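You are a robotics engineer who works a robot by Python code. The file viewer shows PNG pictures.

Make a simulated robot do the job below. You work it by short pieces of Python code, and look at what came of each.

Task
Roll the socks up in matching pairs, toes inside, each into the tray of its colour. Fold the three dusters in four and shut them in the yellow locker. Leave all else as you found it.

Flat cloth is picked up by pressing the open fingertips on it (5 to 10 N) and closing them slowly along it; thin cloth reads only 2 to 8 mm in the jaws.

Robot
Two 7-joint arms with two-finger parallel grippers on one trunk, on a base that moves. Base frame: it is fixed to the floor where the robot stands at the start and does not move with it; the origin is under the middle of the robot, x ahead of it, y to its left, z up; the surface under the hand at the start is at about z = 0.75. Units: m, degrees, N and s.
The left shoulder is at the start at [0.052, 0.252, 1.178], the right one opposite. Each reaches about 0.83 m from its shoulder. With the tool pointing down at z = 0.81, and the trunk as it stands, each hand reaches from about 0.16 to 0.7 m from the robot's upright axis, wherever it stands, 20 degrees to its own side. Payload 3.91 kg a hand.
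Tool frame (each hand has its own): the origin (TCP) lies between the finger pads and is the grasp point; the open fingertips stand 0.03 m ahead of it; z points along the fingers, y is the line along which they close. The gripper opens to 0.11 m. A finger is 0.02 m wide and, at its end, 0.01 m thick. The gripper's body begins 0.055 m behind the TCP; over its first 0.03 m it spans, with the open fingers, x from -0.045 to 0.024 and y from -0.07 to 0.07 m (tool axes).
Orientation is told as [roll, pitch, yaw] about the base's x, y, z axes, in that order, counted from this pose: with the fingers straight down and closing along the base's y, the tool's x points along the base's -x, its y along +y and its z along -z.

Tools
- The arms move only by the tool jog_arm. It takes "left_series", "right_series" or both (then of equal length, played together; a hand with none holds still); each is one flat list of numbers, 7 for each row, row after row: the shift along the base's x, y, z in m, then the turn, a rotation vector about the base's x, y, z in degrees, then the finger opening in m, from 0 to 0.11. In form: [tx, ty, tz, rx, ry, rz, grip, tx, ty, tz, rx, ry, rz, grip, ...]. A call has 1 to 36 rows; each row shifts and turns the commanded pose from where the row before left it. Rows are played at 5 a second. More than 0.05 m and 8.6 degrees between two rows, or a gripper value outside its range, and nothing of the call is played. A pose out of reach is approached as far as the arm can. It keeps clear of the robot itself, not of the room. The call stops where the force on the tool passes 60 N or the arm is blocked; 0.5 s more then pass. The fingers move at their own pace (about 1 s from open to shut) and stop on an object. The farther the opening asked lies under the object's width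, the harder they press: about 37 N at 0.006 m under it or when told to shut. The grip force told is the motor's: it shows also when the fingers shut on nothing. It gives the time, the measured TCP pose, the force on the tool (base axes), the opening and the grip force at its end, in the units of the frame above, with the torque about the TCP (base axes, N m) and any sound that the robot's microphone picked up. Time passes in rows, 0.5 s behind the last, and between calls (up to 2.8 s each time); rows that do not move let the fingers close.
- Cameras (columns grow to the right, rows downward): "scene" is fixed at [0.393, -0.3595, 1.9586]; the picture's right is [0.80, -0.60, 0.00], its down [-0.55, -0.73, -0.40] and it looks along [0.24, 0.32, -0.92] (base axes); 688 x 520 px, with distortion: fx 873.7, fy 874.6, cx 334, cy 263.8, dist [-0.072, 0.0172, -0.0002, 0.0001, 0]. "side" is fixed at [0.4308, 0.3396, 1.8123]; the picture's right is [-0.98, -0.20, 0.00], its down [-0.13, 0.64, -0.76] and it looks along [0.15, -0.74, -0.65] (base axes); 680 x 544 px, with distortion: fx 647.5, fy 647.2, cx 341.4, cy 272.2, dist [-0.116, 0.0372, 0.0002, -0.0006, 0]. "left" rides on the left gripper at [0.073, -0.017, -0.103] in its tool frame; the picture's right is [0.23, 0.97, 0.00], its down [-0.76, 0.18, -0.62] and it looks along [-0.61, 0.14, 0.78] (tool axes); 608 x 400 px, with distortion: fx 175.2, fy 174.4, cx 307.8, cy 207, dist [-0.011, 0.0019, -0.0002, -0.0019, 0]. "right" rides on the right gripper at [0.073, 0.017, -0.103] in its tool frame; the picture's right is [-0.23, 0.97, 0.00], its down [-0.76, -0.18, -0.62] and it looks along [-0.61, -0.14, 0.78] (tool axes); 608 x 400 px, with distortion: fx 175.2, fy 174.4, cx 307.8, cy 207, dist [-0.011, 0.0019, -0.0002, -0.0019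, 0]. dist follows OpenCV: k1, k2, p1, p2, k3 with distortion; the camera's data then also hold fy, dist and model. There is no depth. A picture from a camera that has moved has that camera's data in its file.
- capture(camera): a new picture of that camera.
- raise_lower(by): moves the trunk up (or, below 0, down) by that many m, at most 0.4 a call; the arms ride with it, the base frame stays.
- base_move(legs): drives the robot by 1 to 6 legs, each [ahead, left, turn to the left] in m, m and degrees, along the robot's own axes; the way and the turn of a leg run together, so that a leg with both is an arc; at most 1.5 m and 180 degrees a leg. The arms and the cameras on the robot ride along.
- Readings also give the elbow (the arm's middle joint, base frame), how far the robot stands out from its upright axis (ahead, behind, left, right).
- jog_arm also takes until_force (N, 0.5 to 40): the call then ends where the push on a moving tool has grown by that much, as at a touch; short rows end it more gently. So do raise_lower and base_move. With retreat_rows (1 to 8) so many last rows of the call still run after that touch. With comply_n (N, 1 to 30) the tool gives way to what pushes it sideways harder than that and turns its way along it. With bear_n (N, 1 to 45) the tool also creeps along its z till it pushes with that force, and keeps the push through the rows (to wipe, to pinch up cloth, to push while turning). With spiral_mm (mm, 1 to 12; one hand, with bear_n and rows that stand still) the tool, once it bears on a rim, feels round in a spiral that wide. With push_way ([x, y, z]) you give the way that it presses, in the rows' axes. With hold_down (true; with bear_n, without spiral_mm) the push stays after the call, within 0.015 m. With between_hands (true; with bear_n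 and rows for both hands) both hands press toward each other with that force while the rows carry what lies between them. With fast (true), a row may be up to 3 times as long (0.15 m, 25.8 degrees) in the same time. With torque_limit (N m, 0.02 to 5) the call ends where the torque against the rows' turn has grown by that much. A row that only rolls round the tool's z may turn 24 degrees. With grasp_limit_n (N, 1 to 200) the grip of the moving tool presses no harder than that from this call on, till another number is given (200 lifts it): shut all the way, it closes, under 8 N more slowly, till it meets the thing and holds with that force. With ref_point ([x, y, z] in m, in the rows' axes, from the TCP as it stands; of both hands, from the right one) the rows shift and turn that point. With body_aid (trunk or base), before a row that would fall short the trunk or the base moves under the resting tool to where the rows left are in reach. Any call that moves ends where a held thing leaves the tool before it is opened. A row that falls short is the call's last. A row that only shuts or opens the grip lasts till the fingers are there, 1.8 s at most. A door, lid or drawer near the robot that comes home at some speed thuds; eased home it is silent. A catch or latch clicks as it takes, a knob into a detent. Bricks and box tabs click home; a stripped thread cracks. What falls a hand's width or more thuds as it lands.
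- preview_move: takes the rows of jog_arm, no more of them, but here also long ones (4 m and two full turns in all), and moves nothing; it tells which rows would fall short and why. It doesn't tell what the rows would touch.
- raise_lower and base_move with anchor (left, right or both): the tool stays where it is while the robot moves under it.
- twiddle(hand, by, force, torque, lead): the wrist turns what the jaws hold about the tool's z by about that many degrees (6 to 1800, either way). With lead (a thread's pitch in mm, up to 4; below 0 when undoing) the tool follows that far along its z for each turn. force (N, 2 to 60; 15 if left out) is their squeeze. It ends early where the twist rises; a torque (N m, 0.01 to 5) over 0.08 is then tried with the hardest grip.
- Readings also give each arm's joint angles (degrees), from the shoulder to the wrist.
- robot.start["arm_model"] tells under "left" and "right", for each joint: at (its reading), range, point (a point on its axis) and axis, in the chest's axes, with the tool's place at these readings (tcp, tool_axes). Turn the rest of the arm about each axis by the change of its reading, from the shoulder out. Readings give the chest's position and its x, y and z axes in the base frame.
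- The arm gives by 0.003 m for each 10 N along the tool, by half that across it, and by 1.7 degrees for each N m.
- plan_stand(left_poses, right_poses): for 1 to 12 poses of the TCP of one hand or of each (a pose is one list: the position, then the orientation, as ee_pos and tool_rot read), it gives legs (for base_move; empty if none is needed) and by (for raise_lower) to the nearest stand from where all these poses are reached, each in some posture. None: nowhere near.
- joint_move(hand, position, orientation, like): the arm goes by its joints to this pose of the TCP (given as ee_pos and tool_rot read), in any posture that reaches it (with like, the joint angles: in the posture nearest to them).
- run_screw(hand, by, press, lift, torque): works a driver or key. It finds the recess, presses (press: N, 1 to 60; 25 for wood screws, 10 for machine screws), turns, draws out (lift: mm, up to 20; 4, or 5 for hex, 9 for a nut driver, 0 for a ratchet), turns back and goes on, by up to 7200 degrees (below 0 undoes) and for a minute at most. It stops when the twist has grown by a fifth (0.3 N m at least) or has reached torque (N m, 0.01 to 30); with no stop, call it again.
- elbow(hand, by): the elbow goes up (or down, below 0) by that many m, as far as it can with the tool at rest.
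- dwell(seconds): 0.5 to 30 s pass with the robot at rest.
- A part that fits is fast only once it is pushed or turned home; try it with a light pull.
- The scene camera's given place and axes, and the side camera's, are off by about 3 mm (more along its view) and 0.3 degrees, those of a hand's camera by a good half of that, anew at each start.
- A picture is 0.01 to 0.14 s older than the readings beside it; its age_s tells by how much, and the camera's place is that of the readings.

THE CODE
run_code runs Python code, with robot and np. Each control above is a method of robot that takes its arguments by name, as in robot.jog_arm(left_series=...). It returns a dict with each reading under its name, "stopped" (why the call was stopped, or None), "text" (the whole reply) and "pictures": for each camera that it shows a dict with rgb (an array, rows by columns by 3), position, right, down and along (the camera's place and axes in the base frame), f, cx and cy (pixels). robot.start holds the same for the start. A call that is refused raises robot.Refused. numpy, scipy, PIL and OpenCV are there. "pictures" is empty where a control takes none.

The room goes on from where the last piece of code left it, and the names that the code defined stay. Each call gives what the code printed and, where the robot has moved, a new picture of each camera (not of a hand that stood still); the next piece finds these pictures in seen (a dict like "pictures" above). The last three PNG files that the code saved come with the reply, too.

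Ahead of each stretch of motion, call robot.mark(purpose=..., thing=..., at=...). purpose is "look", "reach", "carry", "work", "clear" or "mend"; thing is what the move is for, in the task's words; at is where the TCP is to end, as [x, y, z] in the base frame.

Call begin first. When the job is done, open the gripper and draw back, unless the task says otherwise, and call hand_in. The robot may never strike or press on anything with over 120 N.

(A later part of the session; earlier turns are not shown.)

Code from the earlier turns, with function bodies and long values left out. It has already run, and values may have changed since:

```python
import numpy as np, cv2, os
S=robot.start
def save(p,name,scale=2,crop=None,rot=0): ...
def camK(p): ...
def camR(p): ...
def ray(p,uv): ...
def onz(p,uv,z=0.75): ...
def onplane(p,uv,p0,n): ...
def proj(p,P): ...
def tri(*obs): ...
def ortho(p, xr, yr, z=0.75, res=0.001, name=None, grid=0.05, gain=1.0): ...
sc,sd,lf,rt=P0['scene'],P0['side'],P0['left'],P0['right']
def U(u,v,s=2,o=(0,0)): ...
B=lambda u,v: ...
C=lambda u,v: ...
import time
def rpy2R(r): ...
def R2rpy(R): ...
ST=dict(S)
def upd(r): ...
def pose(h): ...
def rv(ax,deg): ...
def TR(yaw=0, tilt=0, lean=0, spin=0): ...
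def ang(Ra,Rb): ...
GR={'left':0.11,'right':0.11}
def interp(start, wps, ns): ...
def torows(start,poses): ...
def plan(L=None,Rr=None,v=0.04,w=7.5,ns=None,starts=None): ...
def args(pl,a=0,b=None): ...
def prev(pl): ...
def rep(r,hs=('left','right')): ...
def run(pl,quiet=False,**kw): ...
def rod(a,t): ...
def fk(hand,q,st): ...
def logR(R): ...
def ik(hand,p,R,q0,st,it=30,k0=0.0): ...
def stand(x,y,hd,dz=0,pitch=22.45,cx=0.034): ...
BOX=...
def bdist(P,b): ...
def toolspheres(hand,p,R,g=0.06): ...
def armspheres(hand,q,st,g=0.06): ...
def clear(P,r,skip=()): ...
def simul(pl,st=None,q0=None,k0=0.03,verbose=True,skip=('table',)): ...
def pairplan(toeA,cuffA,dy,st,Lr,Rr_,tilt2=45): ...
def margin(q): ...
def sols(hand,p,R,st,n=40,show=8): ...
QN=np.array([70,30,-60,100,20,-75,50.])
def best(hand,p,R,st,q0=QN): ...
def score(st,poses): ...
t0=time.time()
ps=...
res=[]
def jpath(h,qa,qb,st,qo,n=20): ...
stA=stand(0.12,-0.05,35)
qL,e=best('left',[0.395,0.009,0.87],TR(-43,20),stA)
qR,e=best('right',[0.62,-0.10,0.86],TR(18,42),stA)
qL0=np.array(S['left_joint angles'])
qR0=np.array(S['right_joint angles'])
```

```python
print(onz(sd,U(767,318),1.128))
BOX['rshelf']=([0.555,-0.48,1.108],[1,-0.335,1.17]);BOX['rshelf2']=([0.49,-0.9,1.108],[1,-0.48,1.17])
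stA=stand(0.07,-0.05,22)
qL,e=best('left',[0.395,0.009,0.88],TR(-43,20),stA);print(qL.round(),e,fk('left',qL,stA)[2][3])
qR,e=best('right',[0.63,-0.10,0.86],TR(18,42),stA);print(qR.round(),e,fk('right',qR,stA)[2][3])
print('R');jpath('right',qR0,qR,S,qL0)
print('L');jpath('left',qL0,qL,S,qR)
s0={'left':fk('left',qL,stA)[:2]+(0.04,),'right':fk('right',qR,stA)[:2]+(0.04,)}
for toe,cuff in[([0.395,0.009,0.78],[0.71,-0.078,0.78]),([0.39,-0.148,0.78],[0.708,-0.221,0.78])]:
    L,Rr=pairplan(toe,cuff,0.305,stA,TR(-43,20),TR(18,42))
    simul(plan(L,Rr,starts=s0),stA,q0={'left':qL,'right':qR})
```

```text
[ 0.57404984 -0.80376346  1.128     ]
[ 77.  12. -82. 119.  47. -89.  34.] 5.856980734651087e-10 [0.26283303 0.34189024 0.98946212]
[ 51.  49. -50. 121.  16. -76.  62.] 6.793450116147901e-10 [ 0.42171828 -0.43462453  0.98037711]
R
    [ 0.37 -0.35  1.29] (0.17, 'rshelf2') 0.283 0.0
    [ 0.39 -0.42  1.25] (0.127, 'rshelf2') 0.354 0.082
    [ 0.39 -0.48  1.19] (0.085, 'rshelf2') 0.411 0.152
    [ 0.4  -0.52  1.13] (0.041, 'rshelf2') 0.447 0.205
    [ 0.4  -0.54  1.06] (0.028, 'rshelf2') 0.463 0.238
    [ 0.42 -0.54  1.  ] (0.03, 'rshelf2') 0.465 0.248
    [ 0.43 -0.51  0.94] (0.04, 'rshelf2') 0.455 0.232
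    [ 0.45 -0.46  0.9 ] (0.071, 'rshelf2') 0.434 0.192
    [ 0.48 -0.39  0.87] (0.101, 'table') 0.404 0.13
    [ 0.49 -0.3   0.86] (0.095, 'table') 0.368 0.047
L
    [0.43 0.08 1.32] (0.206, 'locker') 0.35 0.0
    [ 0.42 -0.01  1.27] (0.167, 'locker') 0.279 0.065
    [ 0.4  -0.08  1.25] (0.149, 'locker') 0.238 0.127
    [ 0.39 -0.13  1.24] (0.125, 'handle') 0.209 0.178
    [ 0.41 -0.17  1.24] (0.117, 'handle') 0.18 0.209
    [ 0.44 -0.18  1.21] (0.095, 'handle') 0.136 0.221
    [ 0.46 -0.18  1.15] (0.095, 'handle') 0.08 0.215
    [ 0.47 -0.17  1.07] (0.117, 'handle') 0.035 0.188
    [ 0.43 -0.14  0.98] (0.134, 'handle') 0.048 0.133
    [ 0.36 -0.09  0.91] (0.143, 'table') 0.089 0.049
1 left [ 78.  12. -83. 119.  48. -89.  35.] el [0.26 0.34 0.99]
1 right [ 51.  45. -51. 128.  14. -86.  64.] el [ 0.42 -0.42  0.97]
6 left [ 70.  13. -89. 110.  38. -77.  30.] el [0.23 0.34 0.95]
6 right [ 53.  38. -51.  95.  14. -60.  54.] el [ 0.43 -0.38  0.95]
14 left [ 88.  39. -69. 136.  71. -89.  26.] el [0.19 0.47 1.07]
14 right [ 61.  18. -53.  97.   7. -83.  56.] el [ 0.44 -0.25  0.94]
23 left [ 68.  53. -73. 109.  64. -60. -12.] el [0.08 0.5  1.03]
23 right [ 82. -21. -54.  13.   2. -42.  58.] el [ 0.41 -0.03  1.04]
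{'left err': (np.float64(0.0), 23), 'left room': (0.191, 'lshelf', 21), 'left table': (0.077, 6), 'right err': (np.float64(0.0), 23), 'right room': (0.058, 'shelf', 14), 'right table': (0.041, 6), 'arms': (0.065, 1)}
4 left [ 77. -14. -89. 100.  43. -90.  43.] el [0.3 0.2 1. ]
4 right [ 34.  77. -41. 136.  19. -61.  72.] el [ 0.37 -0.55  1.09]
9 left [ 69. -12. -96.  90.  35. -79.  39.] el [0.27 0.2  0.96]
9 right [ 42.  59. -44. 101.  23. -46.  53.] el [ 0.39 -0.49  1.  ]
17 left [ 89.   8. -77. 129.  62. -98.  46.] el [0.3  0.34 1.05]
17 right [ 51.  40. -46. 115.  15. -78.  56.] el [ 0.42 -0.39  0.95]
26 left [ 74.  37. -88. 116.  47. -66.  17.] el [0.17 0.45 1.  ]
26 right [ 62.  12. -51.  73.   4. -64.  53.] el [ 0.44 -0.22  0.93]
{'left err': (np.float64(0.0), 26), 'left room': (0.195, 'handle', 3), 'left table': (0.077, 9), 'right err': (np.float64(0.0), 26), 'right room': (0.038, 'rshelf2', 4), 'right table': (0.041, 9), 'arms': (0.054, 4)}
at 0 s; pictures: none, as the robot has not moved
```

```python
BOX.pop('rshelf2');BOX['rshelf']=([0.572,-0.82,1.108],[1,-0.335,1.17])
def jdev(h,qa,qb,st):
    ta=fk(h,qa,st)[0];tb=fk(h,qb,st)[0];m=0;c=(9,)
    for s in np.linspace(0,1,15):
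        q=qa+(qb-qa)*s;t=fk(h,q,st)[0];u=np.clip((t-ta)@(tb-ta)/((tb-ta)@(tb-ta)),0,1)
        m=max(m,np.linalg.norm(t-ta-u*(tb-ta)));c=min(c,clear(*armspheres(h,q,st,0.11)))
    return round(m,3),c
for p,R in[([0.45,-0.27,0.88],TR(-5,42)),([0.45,-0.32,0.9],TR(-5,30)),([0.42,-0.33,0.9],TR(-5,20)),([0.45,-0.33,0.95],TR(-5,20)),([0.42,-0.30,0.88],TR(-5,10)),([0.45,-0.36,0.9],TR(-5,30))]:
    q,e=best('right',p,R,S);print('R',p,q.round(),round(e,4),jdev('right',qR0,q,S))
for p,R in[([0.31,-0.08,0.88],TR(-65,20)),([0.31,-0.05,0.92],TR(-65,20)),([0.31,-0.08,0.95],TR(-65,20)),([0.31,-0.08,0.9],TR(-65,30)),([0.31,-0.05,0.9],TR(-45,10)),([0.33,-0.08,0.9],TR(-65,10))]:
    q,e=best('left',p,R,S);print('L',p,q.round(),round(e,4),jdev('left',qL0,q,S))
```

```text
R [0.45, -0.27, 0.88] [ 47.  56. -49. 133.  16. -80.  67.] 0.0 (np.float64(0.226), (0.113, 'table'))
R [0.45, -0.32, 0.9] [ 53.  65. -45. 129.  40. -80.  60.] 0.0 (np.float64(0.181), (0.122, 'rshelf'))
R [0.42, -0.33, 0.9] [ 54.  68. -44. 130.  52. -84.  58.] 0.0 (np.float64(0.163), (0.129, 'rshelf'))
R [0.45, -0.33, 0.95] [ 66.  65. -45. 126.  59. -90.  56.] 0.0 (np.float64(0.165), (0.099, 'rshelf'))
R [0.42, -0.3, 0.88] [ 62.  60. -51. 124.  58. -91.  59.] 0.0 (np.float64(0.18), (0.119, 'table'))
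R [0.45, -0.36, 0.9] [ 50.  72. -42. 127.  44. -72.  57.] 0.0 (np.float64(0.16), (0.117, 'rshelf'))
L [0.31, -0.08, 0.88] [ 77.   9. -83. 119.  46. -90.  36.] 0.0 (np.float64(0.222), (0.091, 'handle'))
L [0.31, -0.05, 0.92] [ 84.  14. -82. 126.  54. -91.  40.] 0.0 (np.float64(0.221), (0.107, 'handle'))
L [0.31, -0.08, 0.95] [ 90.   8. -82. 123.  59. -91.  44.] 0.0 (np.float64(0.228), (0.115, 'handle'))
L [0.31, -0.08, 0.9] [ 72.  13. -80. 125.  39. -87.  35.] 0.0 (np.float64(0.205), (0.107, 'handle'))
L [0.31, -0.05, 0.9] [ 88.   8. -87. 119.  59. -96.  62.] 0.0 (np.float64(0.239), (0.092, 'handle'))
L [0.33, -0.08, 0.9] [ 88.   5. -86. 111.  62. -92.  37.] 0.0 (np.float64(0.241), (0.076, 'handle'))
at 0 s; pictures: none, as the robot has not moved
```

```python
stA=stand(0.09,-0.03,23)
pR,RR=np.array([0.44,-0.33,0.88]),TR(-5,36)
qR,e=best('right',pR,RR,S);print(qR.round(),jdev('right',qR0,qR,S),clear(*armspheres('right',qR,stA,0.11)),fk('right',qR,stA)[0])
pL,RL=np.array([0.305,-0.08,0.9]),TR(-65,36)
qL,e=best('left',pL,RL,S);print(qL.round(),jdev('left',qL0,qL,S),clear(*armspheres('left',qL,stA,0.11)),fk('left',qL,stA)[0])
jpath('left',qL0,qL,S,qR)
def jm(h,p,R,q):
    t0=time.time()
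    r=upd(robot.joint_move(hand=h,position=[float(x) for x in p],orientation=[float(x) for x in R2rpy(R)],like=[float(x) for x in q]));rep(r,(h,));print('  wall %.1f'%(time.time()-t0));return r
def mark(purpose,thing,at): robot.mark(purpose=purpose,thing=thing,at=[round(float(x),3) for x in at])
if jdev('right',qR0,qR,S)[0]<0.2:
    mark('reach','red sock',pR)
    r=jm('right',pR,RR,qR);print(r['text'])
```

```text
[ 45.  68. -45. 131.  30. -72.  65.] (np.float64(0.183), (0.118, 'rshelf')) (0.042, 'locker') [ 0.62402503 -0.16171011  0.88000962]
[ 68.  15. -79. 128.  32. -83.  33.] (np.float64(0.193), (0.116, 'handle')) (0.139, 'table') [0.40207319 0.01566701 0.90000615]
    [0.43 0.08 1.32] (0.206, 'locker') 0.386 0.0
    [ 0.42 -0.    1.26] (0.166, 'locker') 0.305 0.056
    [ 0.4  -0.07  1.23] (0.146, 'handle') 0.248 0.109
    [ 0.38 -0.13  1.22] (0.128, 'handle') 0.21 0.154
    [ 0.38 -0.16  1.21] (0.133, 'handle') 0.178 0.183
    [ 0.4  -0.18  1.19] (0.12, 'handle') 0.146 0.194
    [ 0.42 -0.18  1.15] (0.123, 'handle') 0.116 0.187
    [ 0.42 -0.17  1.08] (0.161, 'handle') 0.093 0.162
    [ 0.4  -0.14  1.  ] (0.16, 'handle') 0.101 0.115
    [ 0.34 -0.1   0.93] (0.162, 'table') 0.152 0.044
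t 3.6 stopped: None
  right [ 0.4396 -0.3301  0.8803] [0.1, -36.0, -4.9] F [0.4, 0.7, 0.7] gap 0.11 0.1 q [42.3, 67.3, -41.2, 131.4, 29.7, -71.9, 63.2] el [0.1229, -0.5509, 1.0481]
  wall 2.8
time: 3.6
left_ee_pos: [0.4269, 0.0774, 1.32]
left_tool_rot: [-0.1, 0.0, 0.3]
left_contact_force: [0.0, 0.3, -0.1]
left_ft_torque: [-0.03, 0.0, -0.01]
left_finger_gap: 0.11
left_finger_force: 0.2
left_joint angles: [157.7, 18.7, -95.7, 79.7, -48.7, 105.8, -114.9]
left_elbow: [0.2829, 0.33, 1.4071]
right_ee_pos: [0.4396, -0.3301, 0.8803]
right_tool_rot: [0.1, -36.0, -4.9]
right_contact_force: [0.4, 0.7, 0.7]
right_ft_torque: [-0.07, 0.07, -0.05]
right_finger_gap: 0.11
right_finger_force: 0.1
right_joint angles: [42.3, 67.3, -41.2, 131.4, 29.7, -71.9, 63.2]
right_elbow: [0.1229, -0.5509, 1.0481]
trunk travel left (down, up): [-0.437, 0.077]
robot x, y, heading: [0.0002, 0.0012, -0.2]
stands out: [0.48, 0.28, 0.4, 0.63]
chest position: [0.034, -0.0001, 1.1855]
chest axes: [[0.9241, 0.0, -0.382], [0.0, 1.0, 0.0], [0.382, 0.0, 0.9241]]
at 4 s; pictures: scene, right, side
```

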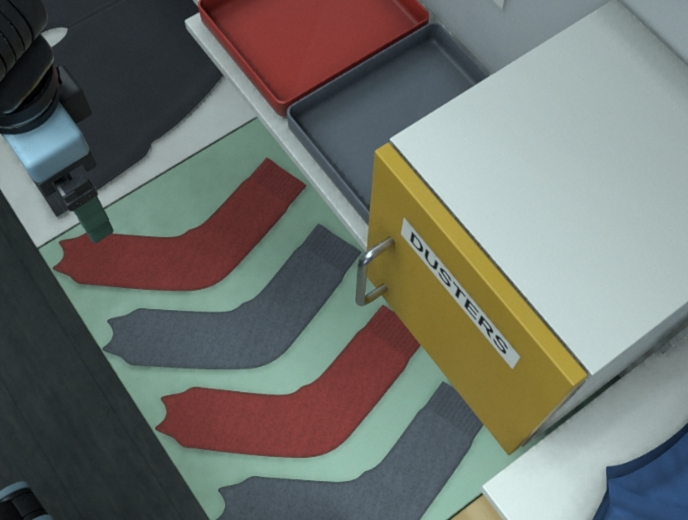

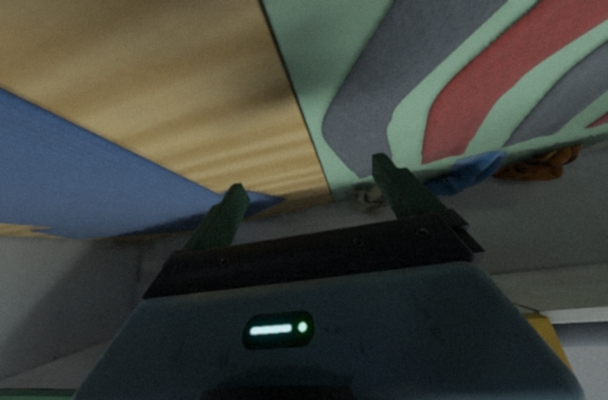

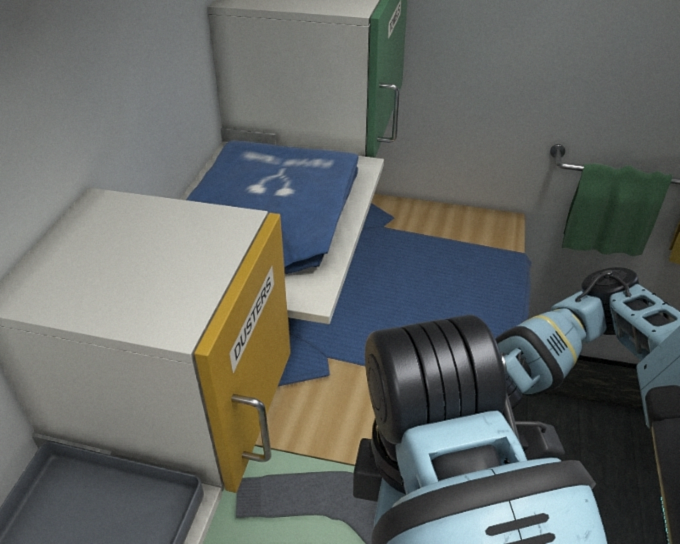

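```python
mark('reach','red sock',pL)
r=jm('left',pL,RL,qL);print(ST['stands out'])
def legto(x,y,hd):
    x0,y0,h0=ST['robot x, y, heading'];d=rv([0,0,1],-h0)[:2,:2]@[x-x0,y-y0];f=np.radians(hd-h0)
    if abs(f)>1e-3:
        s,c=np.sin(f)/f,(1-np.cos(f))/f;d=np.linalg.solve([[s,-c],[c,s]],d)
    return [float(d[0]),float(d[1]),float(hd-h0)]
if r['stopped'] is None:
    mark('reach','red sock',[0.402,0.016,0.9])
    r=upd(robot.base_move(legs=[legto(0.09,-0.03,23)]));rep(r);print(ST['robot x, y, heading'],ST['chest position'],ST['stands out'])
```

```text
t 9.1 stopped: None
  left [ 0.3053 -0.0803  0.9001] [0.2, -36.0, -64.9] F [-0.9, -1.0, -0.6] gap 0.11 0.1 q [68.6, 15.1, -79.5, 128.5, 32.3, -82.8, 34.1] el [0.293, 0.3101, 0.9541]
  wall 3.9
[0.47, 0.28, 0.38, 0.63]
t 11.0 stopped: None
  left [0.4041 0.0171 0.8999] [0.3, -36.0, -41.7] F [-0.4, -1.2, -0.7] gap 0.11 0.0 q [68.6, 15.2, -79.5, 128.5, 32.3, -82.8, 34.0] el [0.2381, 0.3711, 0.9541]
  right [ 0.6268 -0.159   0.8797] [0.2, -35.9, 18.4] F [0.4, 0.6, 0.5] gap 0.11 0.0 q [42.3, 67.2, -41.2, 131.4, 29.7, -72.0, 63.1] el [0.424, -0.4869, 1.0469]
[0.0899, -0.0274, 23.4] [0.1234, -0.0166, 1.1855] [0.47, 0.28, 0.38, 0.63]
at 11 s; pictures: scene, right, left, side
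```

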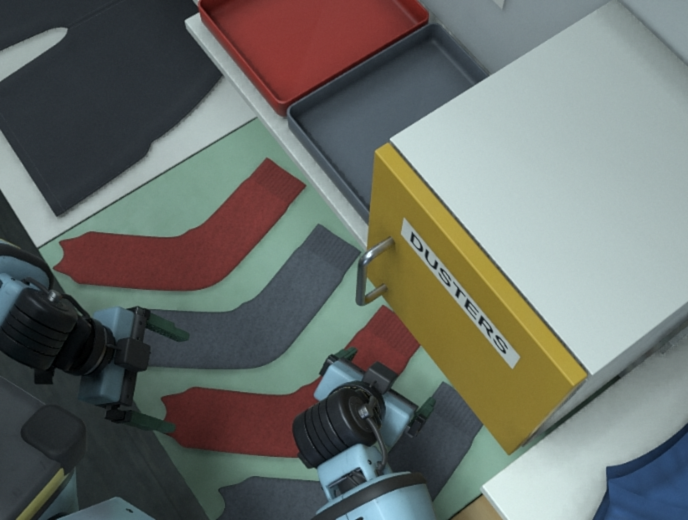

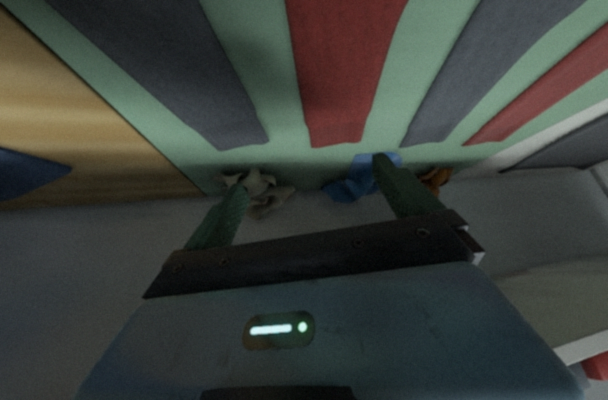

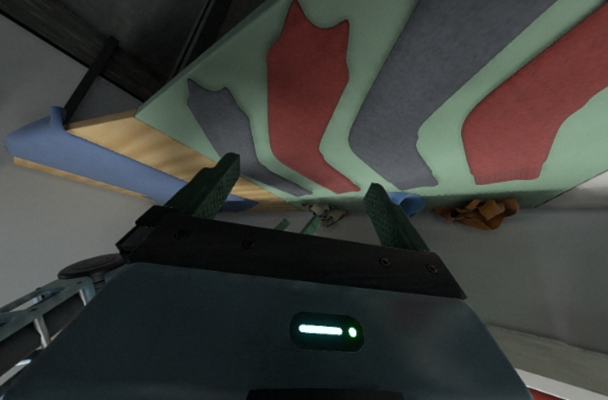

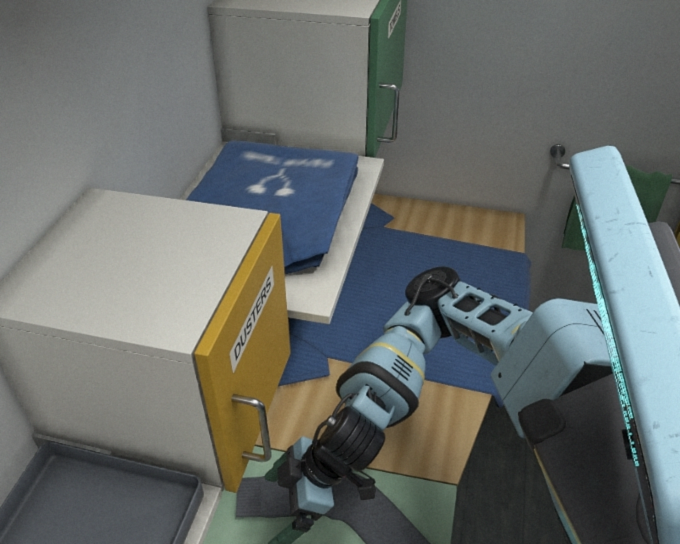

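```python
ortho(seen['left'],(0.3,0.8),(-0.2,0.3),res=0.0005,name='o1.png',grid=0.05,gain=1.3)
ortho(seen['right'],(0.55,1.05),(-0.35,0.15),res=0.0005,name='o2.png',grid=0.05,gain=1.4)
save(seen['right'],'a.png',5,crop=(190,120,480,240),rot=2)
P1=dict(seen)
```

```text
at 11 s; pictures: o1.png, o2.png, a.png
```

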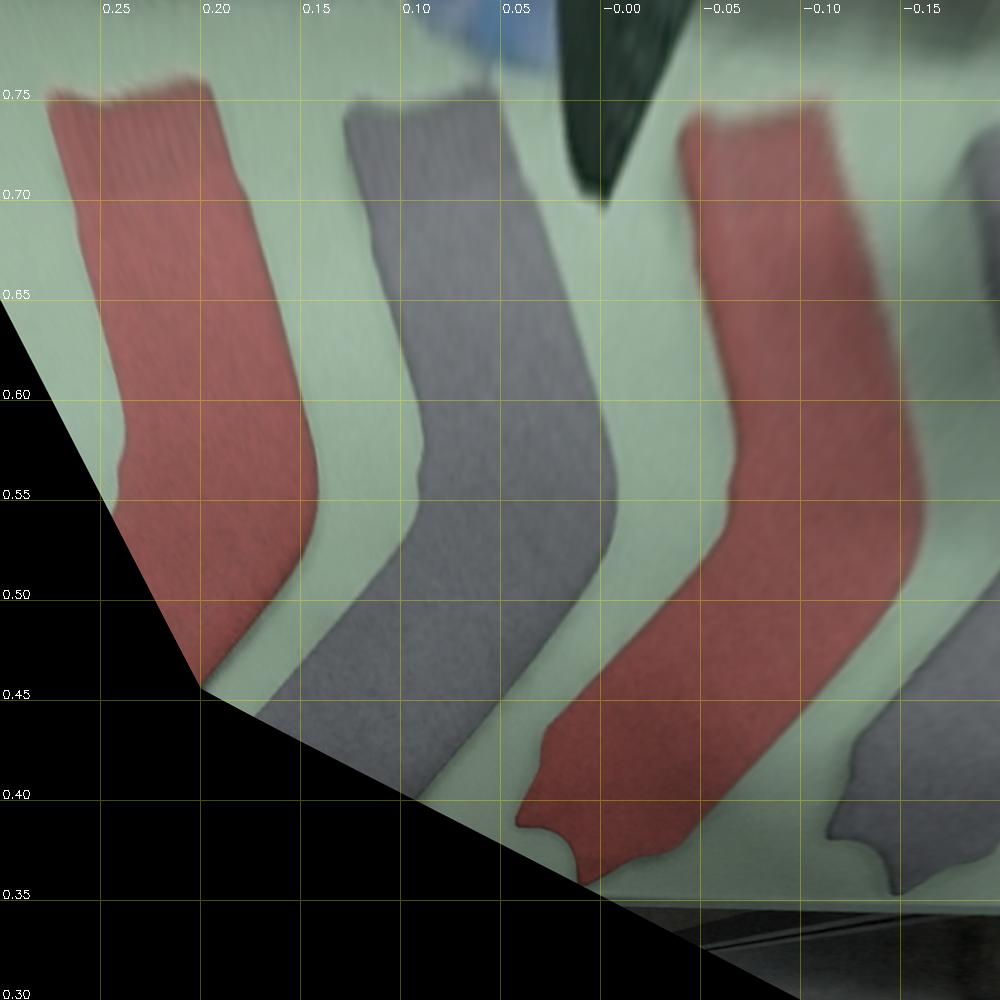

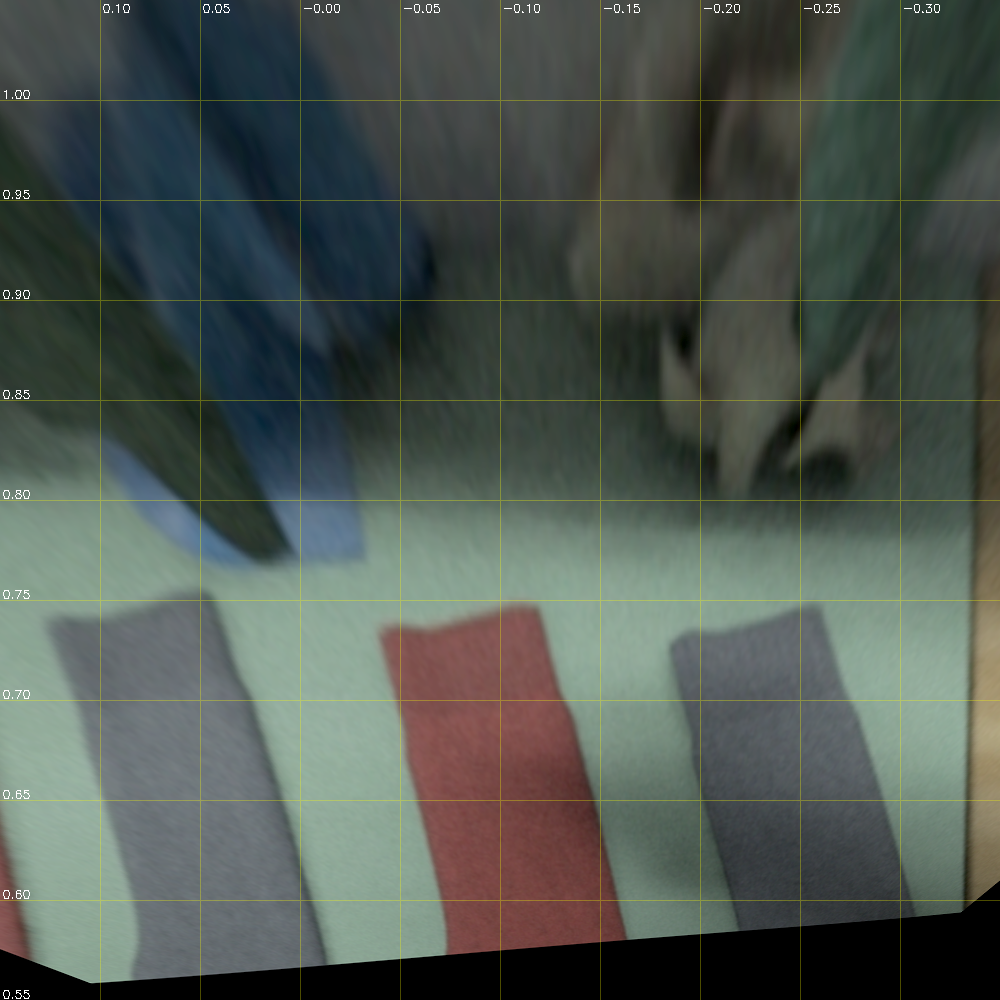

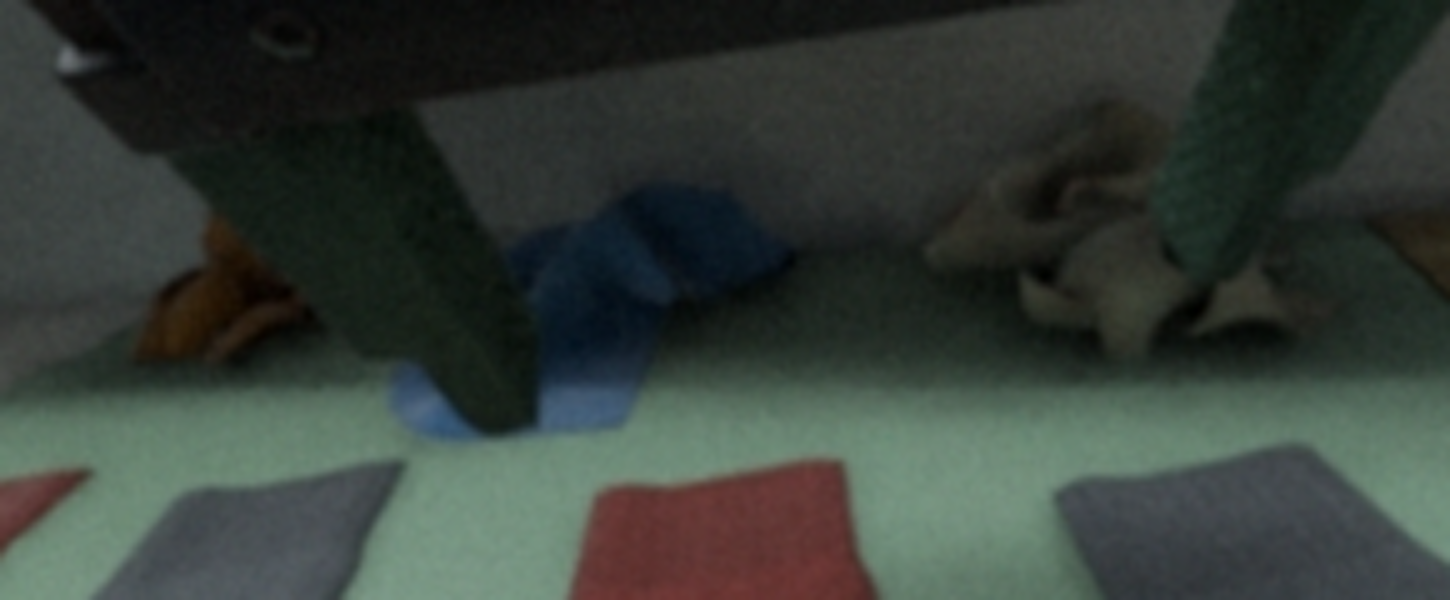

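```python
BOX['wall']=([0.925,-2,0],[2,2,3])
def tip2tcp(c,R):
    # TCP such that the lowest edge of the fingertips is at c
    s=-np.sign(R[2,0])*min(1,abs(R[2,0])/0.15)
    return np.array(c,float)-0.03*R[:,2]-0.009*s*R[:,0]
RLt=TR(-43,20);RRc=TR(17,42)
tL=tip2tcp([0.396,0.002,0.762],RLt);tR=tip2tcp([0.7225,-0.083,0.762],RRc);print(tL,tR)
pl=plan(L=[(tL+[-0.002,0.003,0.03],RLt,0.04),(tL,)],Rr=[(tR+[-0.015,-0.008,0.025],RRc,0.04),(tR,)],ns=[4,2])
simul(pl)
mark('reach','red sock',tL)
r=run(pl)
```

```text
[0.3946811  0.0032299  0.79326896] [ 0.70969927 -0.08691358  0.79031652]
3 left [ 68.   9. -86. 116.  37. -87.  32.] el [0.25 0.34 0.94]
3 right [ 46.  48. -45. 111.  15. -66.  58.] el [ 0.44 -0.41  0.97]
5 left [ 66.   9. -88. 112.  34. -83.  30.] el [0.24 0.34 0.94]
5 right [ 47.  45. -46. 104.  14. -63.  57.] el [ 0.44 -0.39  0.96]
{'left err': (np.float64(0.0), 5), 'left room': (0.242, 'shelf', 0), 'left table': (0.09, 5), 'right err': (np.float64(0.0), 5), 'right room': (0.042, 'locker', 0), 'right table': (0.052, 5), 'arms': (0.145, 3)}
t 12.8 stopped: None
  left [0.3947 0.0037 0.7932] [-0.1, -20.2, -42.7] F [-0.3, -0.6, -0.3] gap 0.04 0.1 q [64.9, 9.4, -86.8, 112.1, 33.9, -83.7, 29.9] el [0.238, 0.3349, 0.9321]
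  right [ 0.7096 -0.0866  0.7907] [-0.2, -42.1, 17.1] F [0.4, 0.5, 0.9] gap 0.0395 0.0 q [48.1, 45.6, -48.1, 104.1, 13.7, -62.6, 58.5] el [0.4431, -0.395, 0.9609]
  >> left joints allow a turn about the tool's z of: [220.0, -140.0]
  >> right joints allow a turn about the tool's z of: [180.0, -290.0]
  wall 1.3
at 13 s; pictures: scene, right, left, side
```

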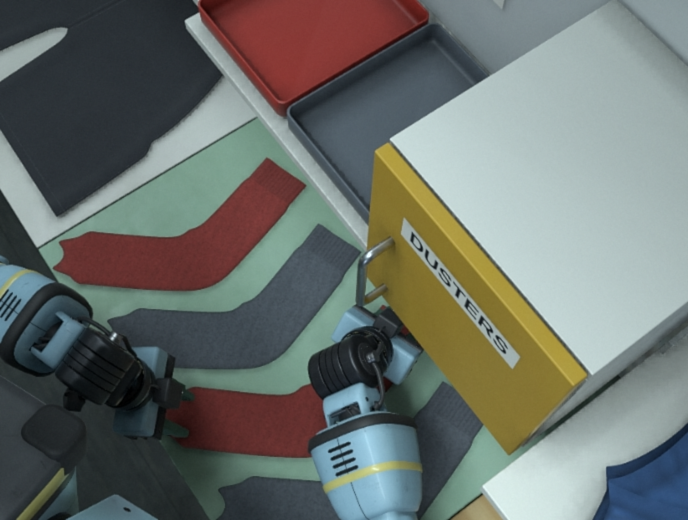

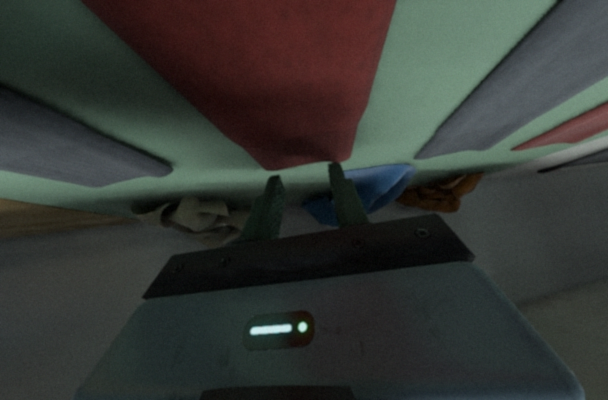

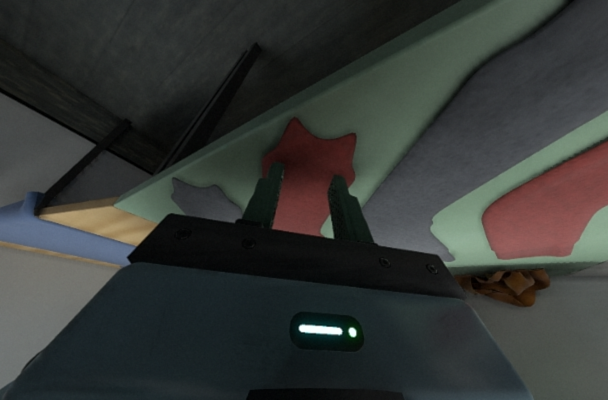

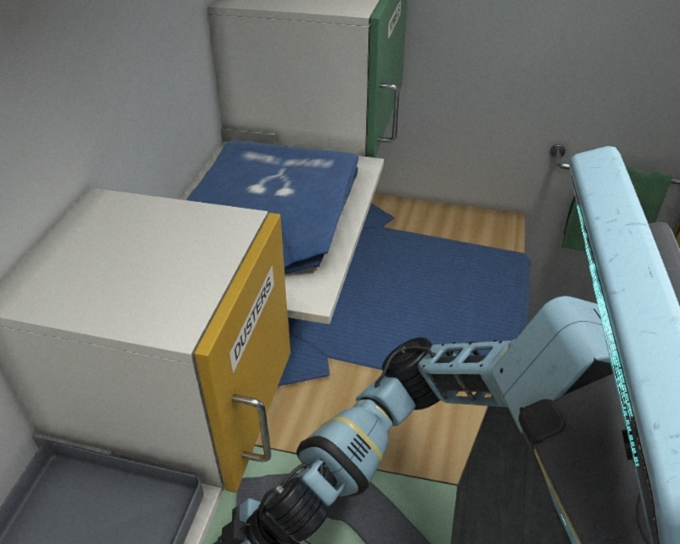

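```python
def still(hs,gs,**kw):
    d={h+'_series':[float(x) for g in (gs[h] if isinstance(gs,dict) else gs) for x in(0,0,0,0,0,0,g)] for h in hs}
    r=upd(robot.jog_arm(**d,**kw))
    for h in hs: GR[h]=float((gs[h] if isinstance(gs,dict) else gs)[-1])
    rep(r,hs);return r
mark('reach','red sock',tL-[0,0,0.01])
r=still(('left','right'),[0.04]*7,bear_n=7,push_way=[0,0,-1])
if r['stopped'] is None and min(ST['left_contact_force'][2],ST['right_contact_force'][2])>4:
    r=still(('left','right'),[0.033,0.026,0.019,0.012,0.005,0,0,0],bear_n=7,push_way=[0,0,-1])
```

```text
t 14.4 stopped: None
  left [0.3944 0.0033 0.7811] [0.1, -20.5, -42.8] F [-1.1, 0.4, 9.2] gap 0.04 0.0 q [64.0, 9.6, -87.6, 110.6, 32.5, -81.9, 29.4] el [0.2328, 0.3341, 0.9289]
  right [ 0.7092 -0.0865  0.7773] [-0.2, -42.4, 17.1] F [-0.2, 0.1, 6.3] gap 0.0395 0.1 q [47.1, 44.6, -48.3, 102.1, 12.1, -60.6, 58.8] el [0.4399, -0.392, 0.9561]
  >> left joints allow a turn about the tool's z of: [210.0, -140.0]
  >> right joints allow a turn about the tool's z of: [180.0, -300.0]
t 17.4 stopped: None
  left [0.3949 0.003  0.7811] [-0.1, -20.3, -42.9] F [-1.3, 0.3, 9.9] gap 0.0031 37.5 q [64.0, 9.5, -87.4, 110.4, 32.9, -82.1, 29.1] el [0.234, 0.3331, 0.9289]
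  right [ 0.7091 -0.0865  0.7773] [-0.1, -42.5, 17.1] F [1.2, 0.9, 5.3] gap 0.0031 37.4 q [46.9, 44.6, -48.1, 102.2, 12.1, -60.5, 58.7] el [0.4389, -0.3921, 0.9559]
  >> left joints allow a turn about the tool's z of: [210.0, -140.0]
  >> right joints allow a turn about the tool's z of: [180.0, -300.0]
at 17 s; pictures: scene, right, left, side
```

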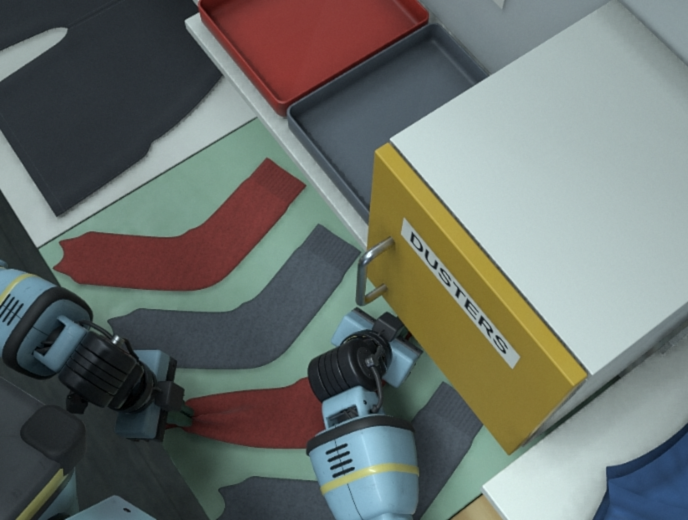

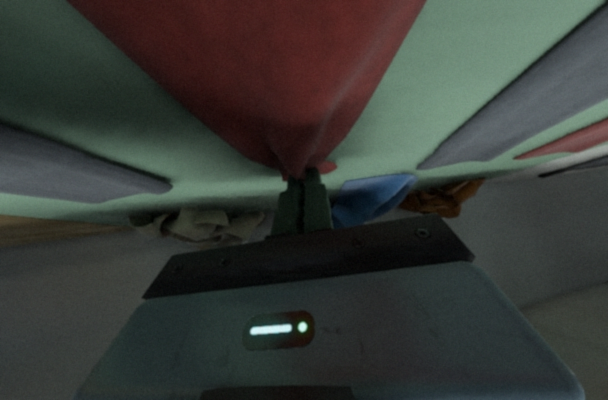

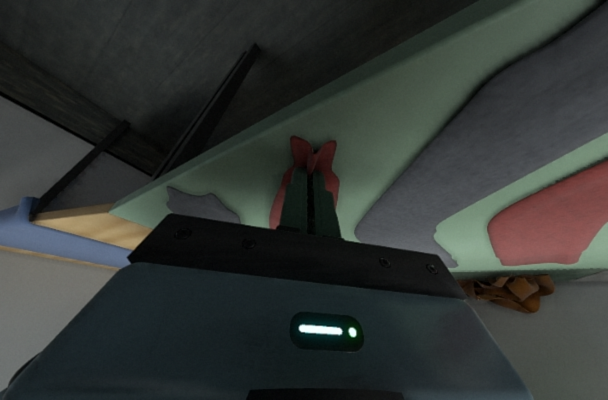

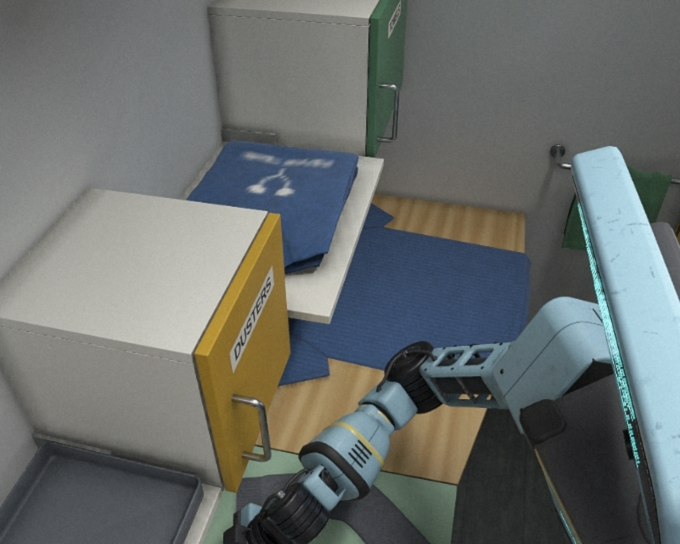

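```python
gL,gRr=pose('left')[0],pose('right')[0]
dL=np.array([0.005,0.3025,0]);dR=np.array([0.008,0.309,0])
R2=TR(17,50)
L=[(gL+[-0.02,0,0.09],TR(-35,25),0.0),(gL+[-0.045,0.03,0.19],TR(-25,30)),(gL+[-0.03,0.165,0.18],TR(-25,25))]
Rr=[(gRr+[-0.035,0,0.06],TR(17,46),0.0),(gRr+[-0.062,0.03,0.115],R2),(gRr+[-0.045,0.17,0.112],R2)]
pl=plan(L,Rr,ns=[4,4,5])
simul(pl)
def tipof(p,R): return p+0.027*R[:,2]
print([round(float(np.linalg.norm(tipof(*a[:2])-tipof(*b[:2]))),3) for a,b in zip(pl['poses']['left'],pl['poses']['right'])],np.linalg.norm(tipof(*pose('left'))-tipof(*pose('right'))))
```

```text
3 left [ 66.   8. -83. 125.  32. -96.  42.] el [0.25 0.33 0.94]
3 right [ 44.  48. -44. 117.  10. -70.  61.] el [ 0.43 -0.41  0.96]
7 left [  77.    7.  -78.  141.   40. -109.   63.] el [0.29 0.34 0.99]
7 right [ 46.  44. -44. 126.   6. -81.  61.] el [ 0.44 -0.39  0.95]
12 left [ 85.  37. -74. 143.  56. -91.  50.] el [0.2  0.49 1.05]
12 right [ 57.  20. -50. 106.  -2. -85.  58.] el [ 0.46 -0.25  0.92]
{'left err': (np.float64(0.019), 11), 'left room': (0.252, 'lshelf', 12), 'left table': (0.099, 0), 'right err': (np.float64(0.0), 12), 'right room': (0.044, 'locker', 6), 'right table': (0.051, 0), 'arms': (0.125, 11)}
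[0.329, 0.325, 0.321, 0.319, 0.319, 0.32, 0.322, 0.323, 0.323, 0.323, 0.324, 0.324, 0.324] 0.3340029253448109
at 17 s; pictures: none, as the robot has not moved
```

```python
L=[(gL+[-0.018,0,0.09],TR(-37,14),0.0),(gL+[-0.04,0.03,0.18],TR(-30,8)),(gL+[-0.023,0.165,0.175],TR(-30,5))]
pl=plan(L,Rr,ns=[4,4,5])
simul(pl)
print([round(float(np.linalg.norm(tipof(*a[:2])-tipof(*b[:2]))),3) for a,b in zip(pl['poses']['left'],pl['poses']['right'])])
if 'every row' in prev(pl)['text']:
    mark('carry','red sock',L[-1][0]);r=run(pl)
```

```text
3 left [  71.    4.  -83.  119.   44. -101.   42.] el [0.27 0.32 0.96]
3 right [ 44.  48. -44. 117.  10. -70.  61.] el [ 0.43 -0.41  0.96]
7 left [  89.    4.  -79.  127.   68. -107.   62.] el [0.33 0.34 1.05]
7 right [ 46.  44. -44. 126.   6. -81.  61.] el [ 0.44 -0.39  0.95]
12 left [ 99.  29. -83. 131.  77. -94.  46.] el [0.26 0.47 1.11]
12 right [ 57.  20. -50. 106.  -2. -85.  58.] el [ 0.46 -0.25  0.92]
{'left err': (np.float64(0.0), 12), 'left room': (0.226, 'handle', 4), 'left table': (0.101, 0), 'right err': (np.float64(0.0), 12), 'right room': (0.044, 'locker', 6), 'right table': (0.051, 0), 'arms': (0.096, 12)}
[0.33, 0.326, 0.323, 0.322, 0.321, 0.322, 0.324, 0.325, 0.325, 0.325, 0.324, 0.324, 0.325]
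rows 13 [4, 4, 5] | every row is in reach
t 20.6 stopped: None
  left [0.3709 0.168  0.9532] [0.0, -4.7, -30.2] F [0.3, 0.0, -0.2] gap 0.0031 36.5 q [96.6, 29.4, -81.7, 130.7, 76.3, -95.9, 45.5] el [0.256, 0.465, 1.0988]
  right [0.6648 0.083  0.8865] [0.1, -49.5, 17.1] F [0.3, 0.5, 0.8] gap 0.0031 37.5 q [59.8, 22.2, -54.1, 105.5, 0.2, -84.6, 61.0] el [0.4699, -0.254, 0.936]
  >> left joints allow a turn about the tool's z of: [220.0, -130.0]
  >> right joints allow a turn about the tool's z of: [130.0, -310.0]
  wall 21.2
at 21 s; pictures: scene, right, left, side
```

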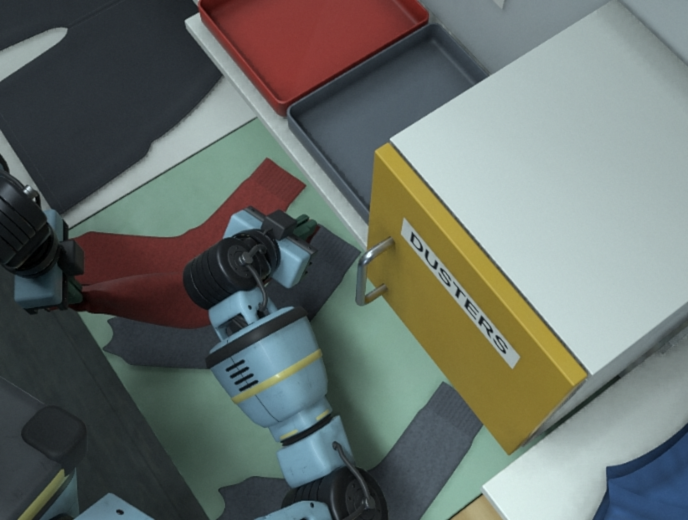

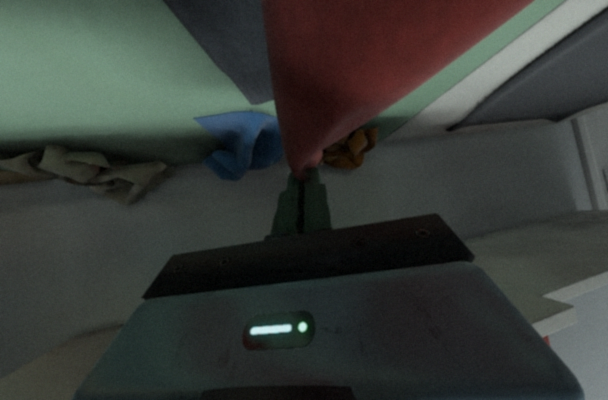

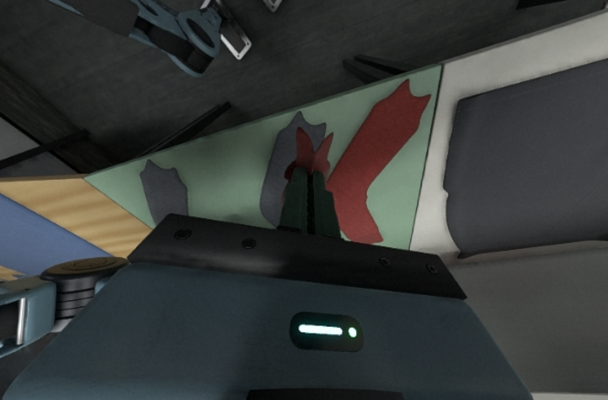

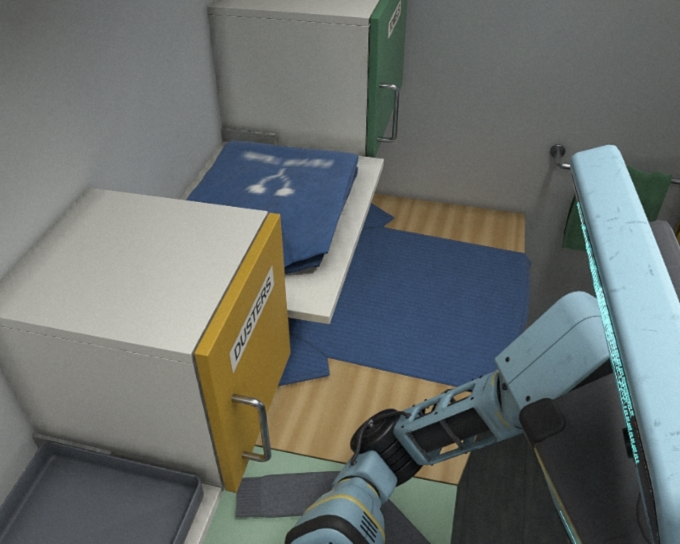

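```python
L=[(gL+dL+[-0.012,-0.045,0.075],TR(-38,12)),(gL+dL+[0,0,0.005],RLt)]
Rr=[(gRr+dR+[-0.02,-0.045,0.055],TR(17,46)),(gRr+dR+[-0.001,0,0.005],RRc)]
pl=plan(L,Rr,ns=[5,5])
simul(pl)
print([round(float(np.linalg.norm(tipof(*a[:2])-tipof(*b[:2]))),3) for a,b in zip(pl['poses']['left'],pl['poses']['right'])])
if 'every row' in prev(pl)['text']:
    mark('carry','red sock',L[-1][0]);r=run(pl)
```

```text
4 left [ 86.  48. -86. 125.  63. -76.  16.] el [0.15 0.52 1.07]
4 right [ 65.   5. -55.  75.  -2. -73.  60.] el [ 0.46 -0.15  0.95]
9 left [ 75.  53. -84. 114.  61. -58.  -4.] el [0.11 0.52 1.05]
9 right [ 71.  -6. -54.  47.  -1. -60.  59.] el [ 0.45 -0.08  0.97]
{'left err': (np.float64(0.0), 9), 'left room': (0.189, 'lshelf', 5), 'left table': (0.083, 9), 'right err': (np.float64(0.0), 9), 'right room': (0.046, 'shelf', 0), 'right table': (0.044, 9), 'arms': (0.1, 0)}
[0.327, 0.329, 0.33, 0.331, 0.332, 0.333, 0.334, 0.334, 0.334, 0.334]
rows 10 [5, 5] | every row is in reach
t 24.9 stopped: None
  left [0.3997 0.3057 0.7863] [0.3, -20.2, -43.0] F [0.0, -1.1, 1.6] gap 0.0031 36.9 q [79.2, 53.2, -88.8, 114.4, 61.0, -55.4, -1.7] el [0.1141, 0.5239, 1.0551]
  right [0.7157 0.2224 0.7833] [0.0, -42.2, 16.7] F [0.4, 1.2, 2.2] gap 0.0031 37.4 q [71.6, -5.6, -56.5, 47.9, 0.5, -60.1, 61.1] el [0.456, -0.085, 0.975]
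  >> left joints allow a turn about the tool's z of: [200.0, -240.0]
  >> right joints allow a turn about the tool's z of: [130.0, -270.0]
  wall 16.5
at 25 s; pictures: scene, right, left, side
```

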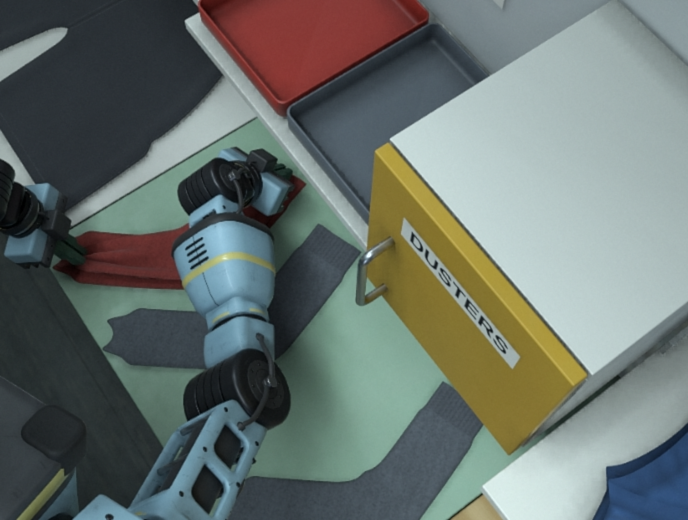

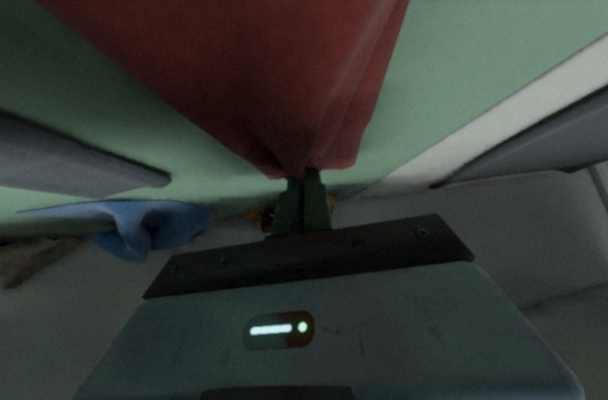

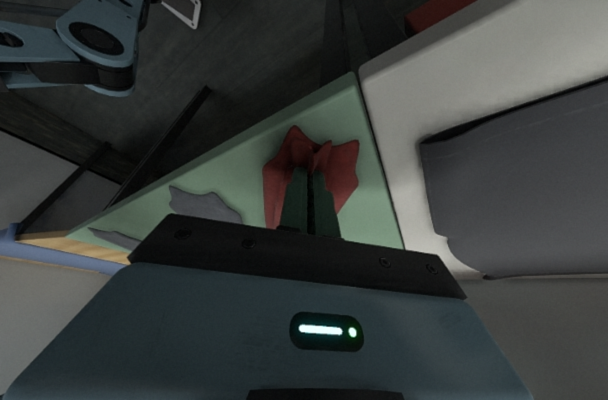

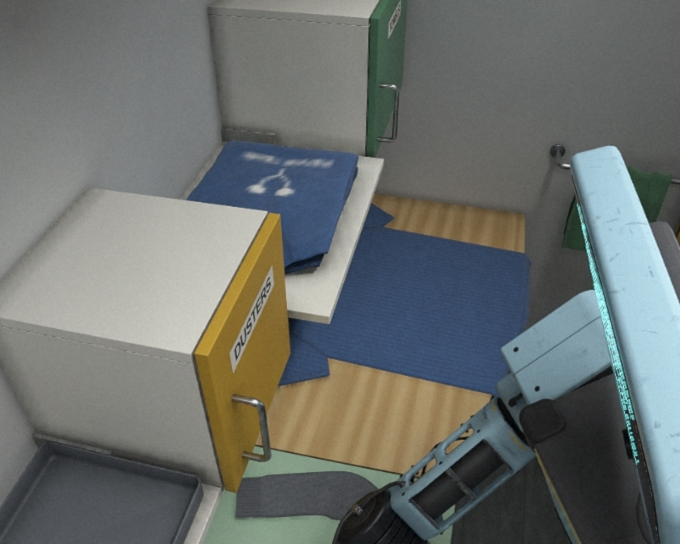

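```python
RLt2=TR(-42,28);RRc2=TR(17,42)
tL=tip2tcp([0.391,-0.1555,0.757],RLt2);tR=tip2tcp([0.719,-0.226,0.757],RRc2)
a,b=pose('left')[0],pose('right')[0]
L=[(a,None,0.042),(a+[0,-0.005,0.04],None,0.042),((a+tL)/2+[0,0,0.075],TR(-42,24),0.04),(tL+[0,0.008,0.03],RLt2,0.04),(tL,)]
Rr=[(b,None,0.042),(b+[-0.01,-0.005,0.035],None,0.042),((b+tR)/2+[-0.03,0,0.05],RRc2,0.04),(tR+[-0.008,0.008,0.028],RRc2,0.04),(tR,)]
pl=plan(L,Rr,ns=[4,2,6,6,2])
simul(pl)
if 'every row' in prev(pl)['text']:
    mark('reach','grey sock',tL);r=run(pl)
    ortho(robot.capture(camera='scene')['pictures']['scene'],(0.3,0.8),(-0.35,0.4),name='o1.png',res=0.0007)
```

```text
3 left [ 76.  53. -85. 114.  61. -57.  -3.] el [0.11 0.52 1.05]
3 right [ 71.  -6. -56.  48.   0. -60.  61.] el [ 0.45 -0.09  0.97]
5 left [ 78.  54. -82. 119.  63. -62.  -1.] el [0.11 0.53 1.06]
5 right [ 71.  -3. -55.  59.   1. -69.  59.] el [ 0.46 -0.1   0.97]
11 left [ 74.  23. -84. 127.  43. -82.  32.] el [0.23 0.41 0.98]
11 right [ 51.  32. -46. 107.   9. -78.  55.] el [ 0.45 -0.32  0.93]
17 left [ 64. -12. -94. 100.  25. -82.  42.] el [0.27 0.22 0.94]
17 right [ 28.  65. -30. 113.  23. -50.  56.] el [ 0.39 -0.5   1.03]
19 left [ 61. -12. -96.  95.  22. -78.  40.] el [0.26 0.21 0.92]
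19 right [ 27.  63. -31. 108.  22. -46.  54.] el [ 0.39 -0.49  1.01]
{'left err': (np.float64(0.0), 19), 'left room': (0.185, 'lshelf', 6), 'left table': (0.079, 19), 'right err': (np.float64(0.0), 19), 'right room': (0.053, 'locker', 14), 'right table': (0.044, 0), 'arms': (0.129, 9)}
rows 20 [4, 2, 6, 6, 2] | every row is in reach
t 30.5 stopped: None
  left [ 0.3875 -0.1512  0.7867] [-0.4, -27.7, -41.7] F [-0.2, -0.9, -0.5] gap 0.0417 0.0 q [67.8, -13.0, -100.8, 95.0, 27.2, -75.1, 47.1] el [0.285, 0.2151, 0.95]
  right [ 0.706  -0.2297  0.7832] [-0.3, -41.9, 17.2] F [0.3, 0.6, 0.8] gap 0.0392 0.0 q [31.9, 65.4, -38.3, 107.3, 20.5, -44.9, 58.8] el [0.4021, -0.492, 1.028]
  >> left joints allow a turn about the tool's z of: [50.0, -60.0]
  >> right joints allow a turn about the tool's z of: [190.0, -280.0]
  wall 34.0
at 30 s; pictures: scene, right, left, side, o1.png
```

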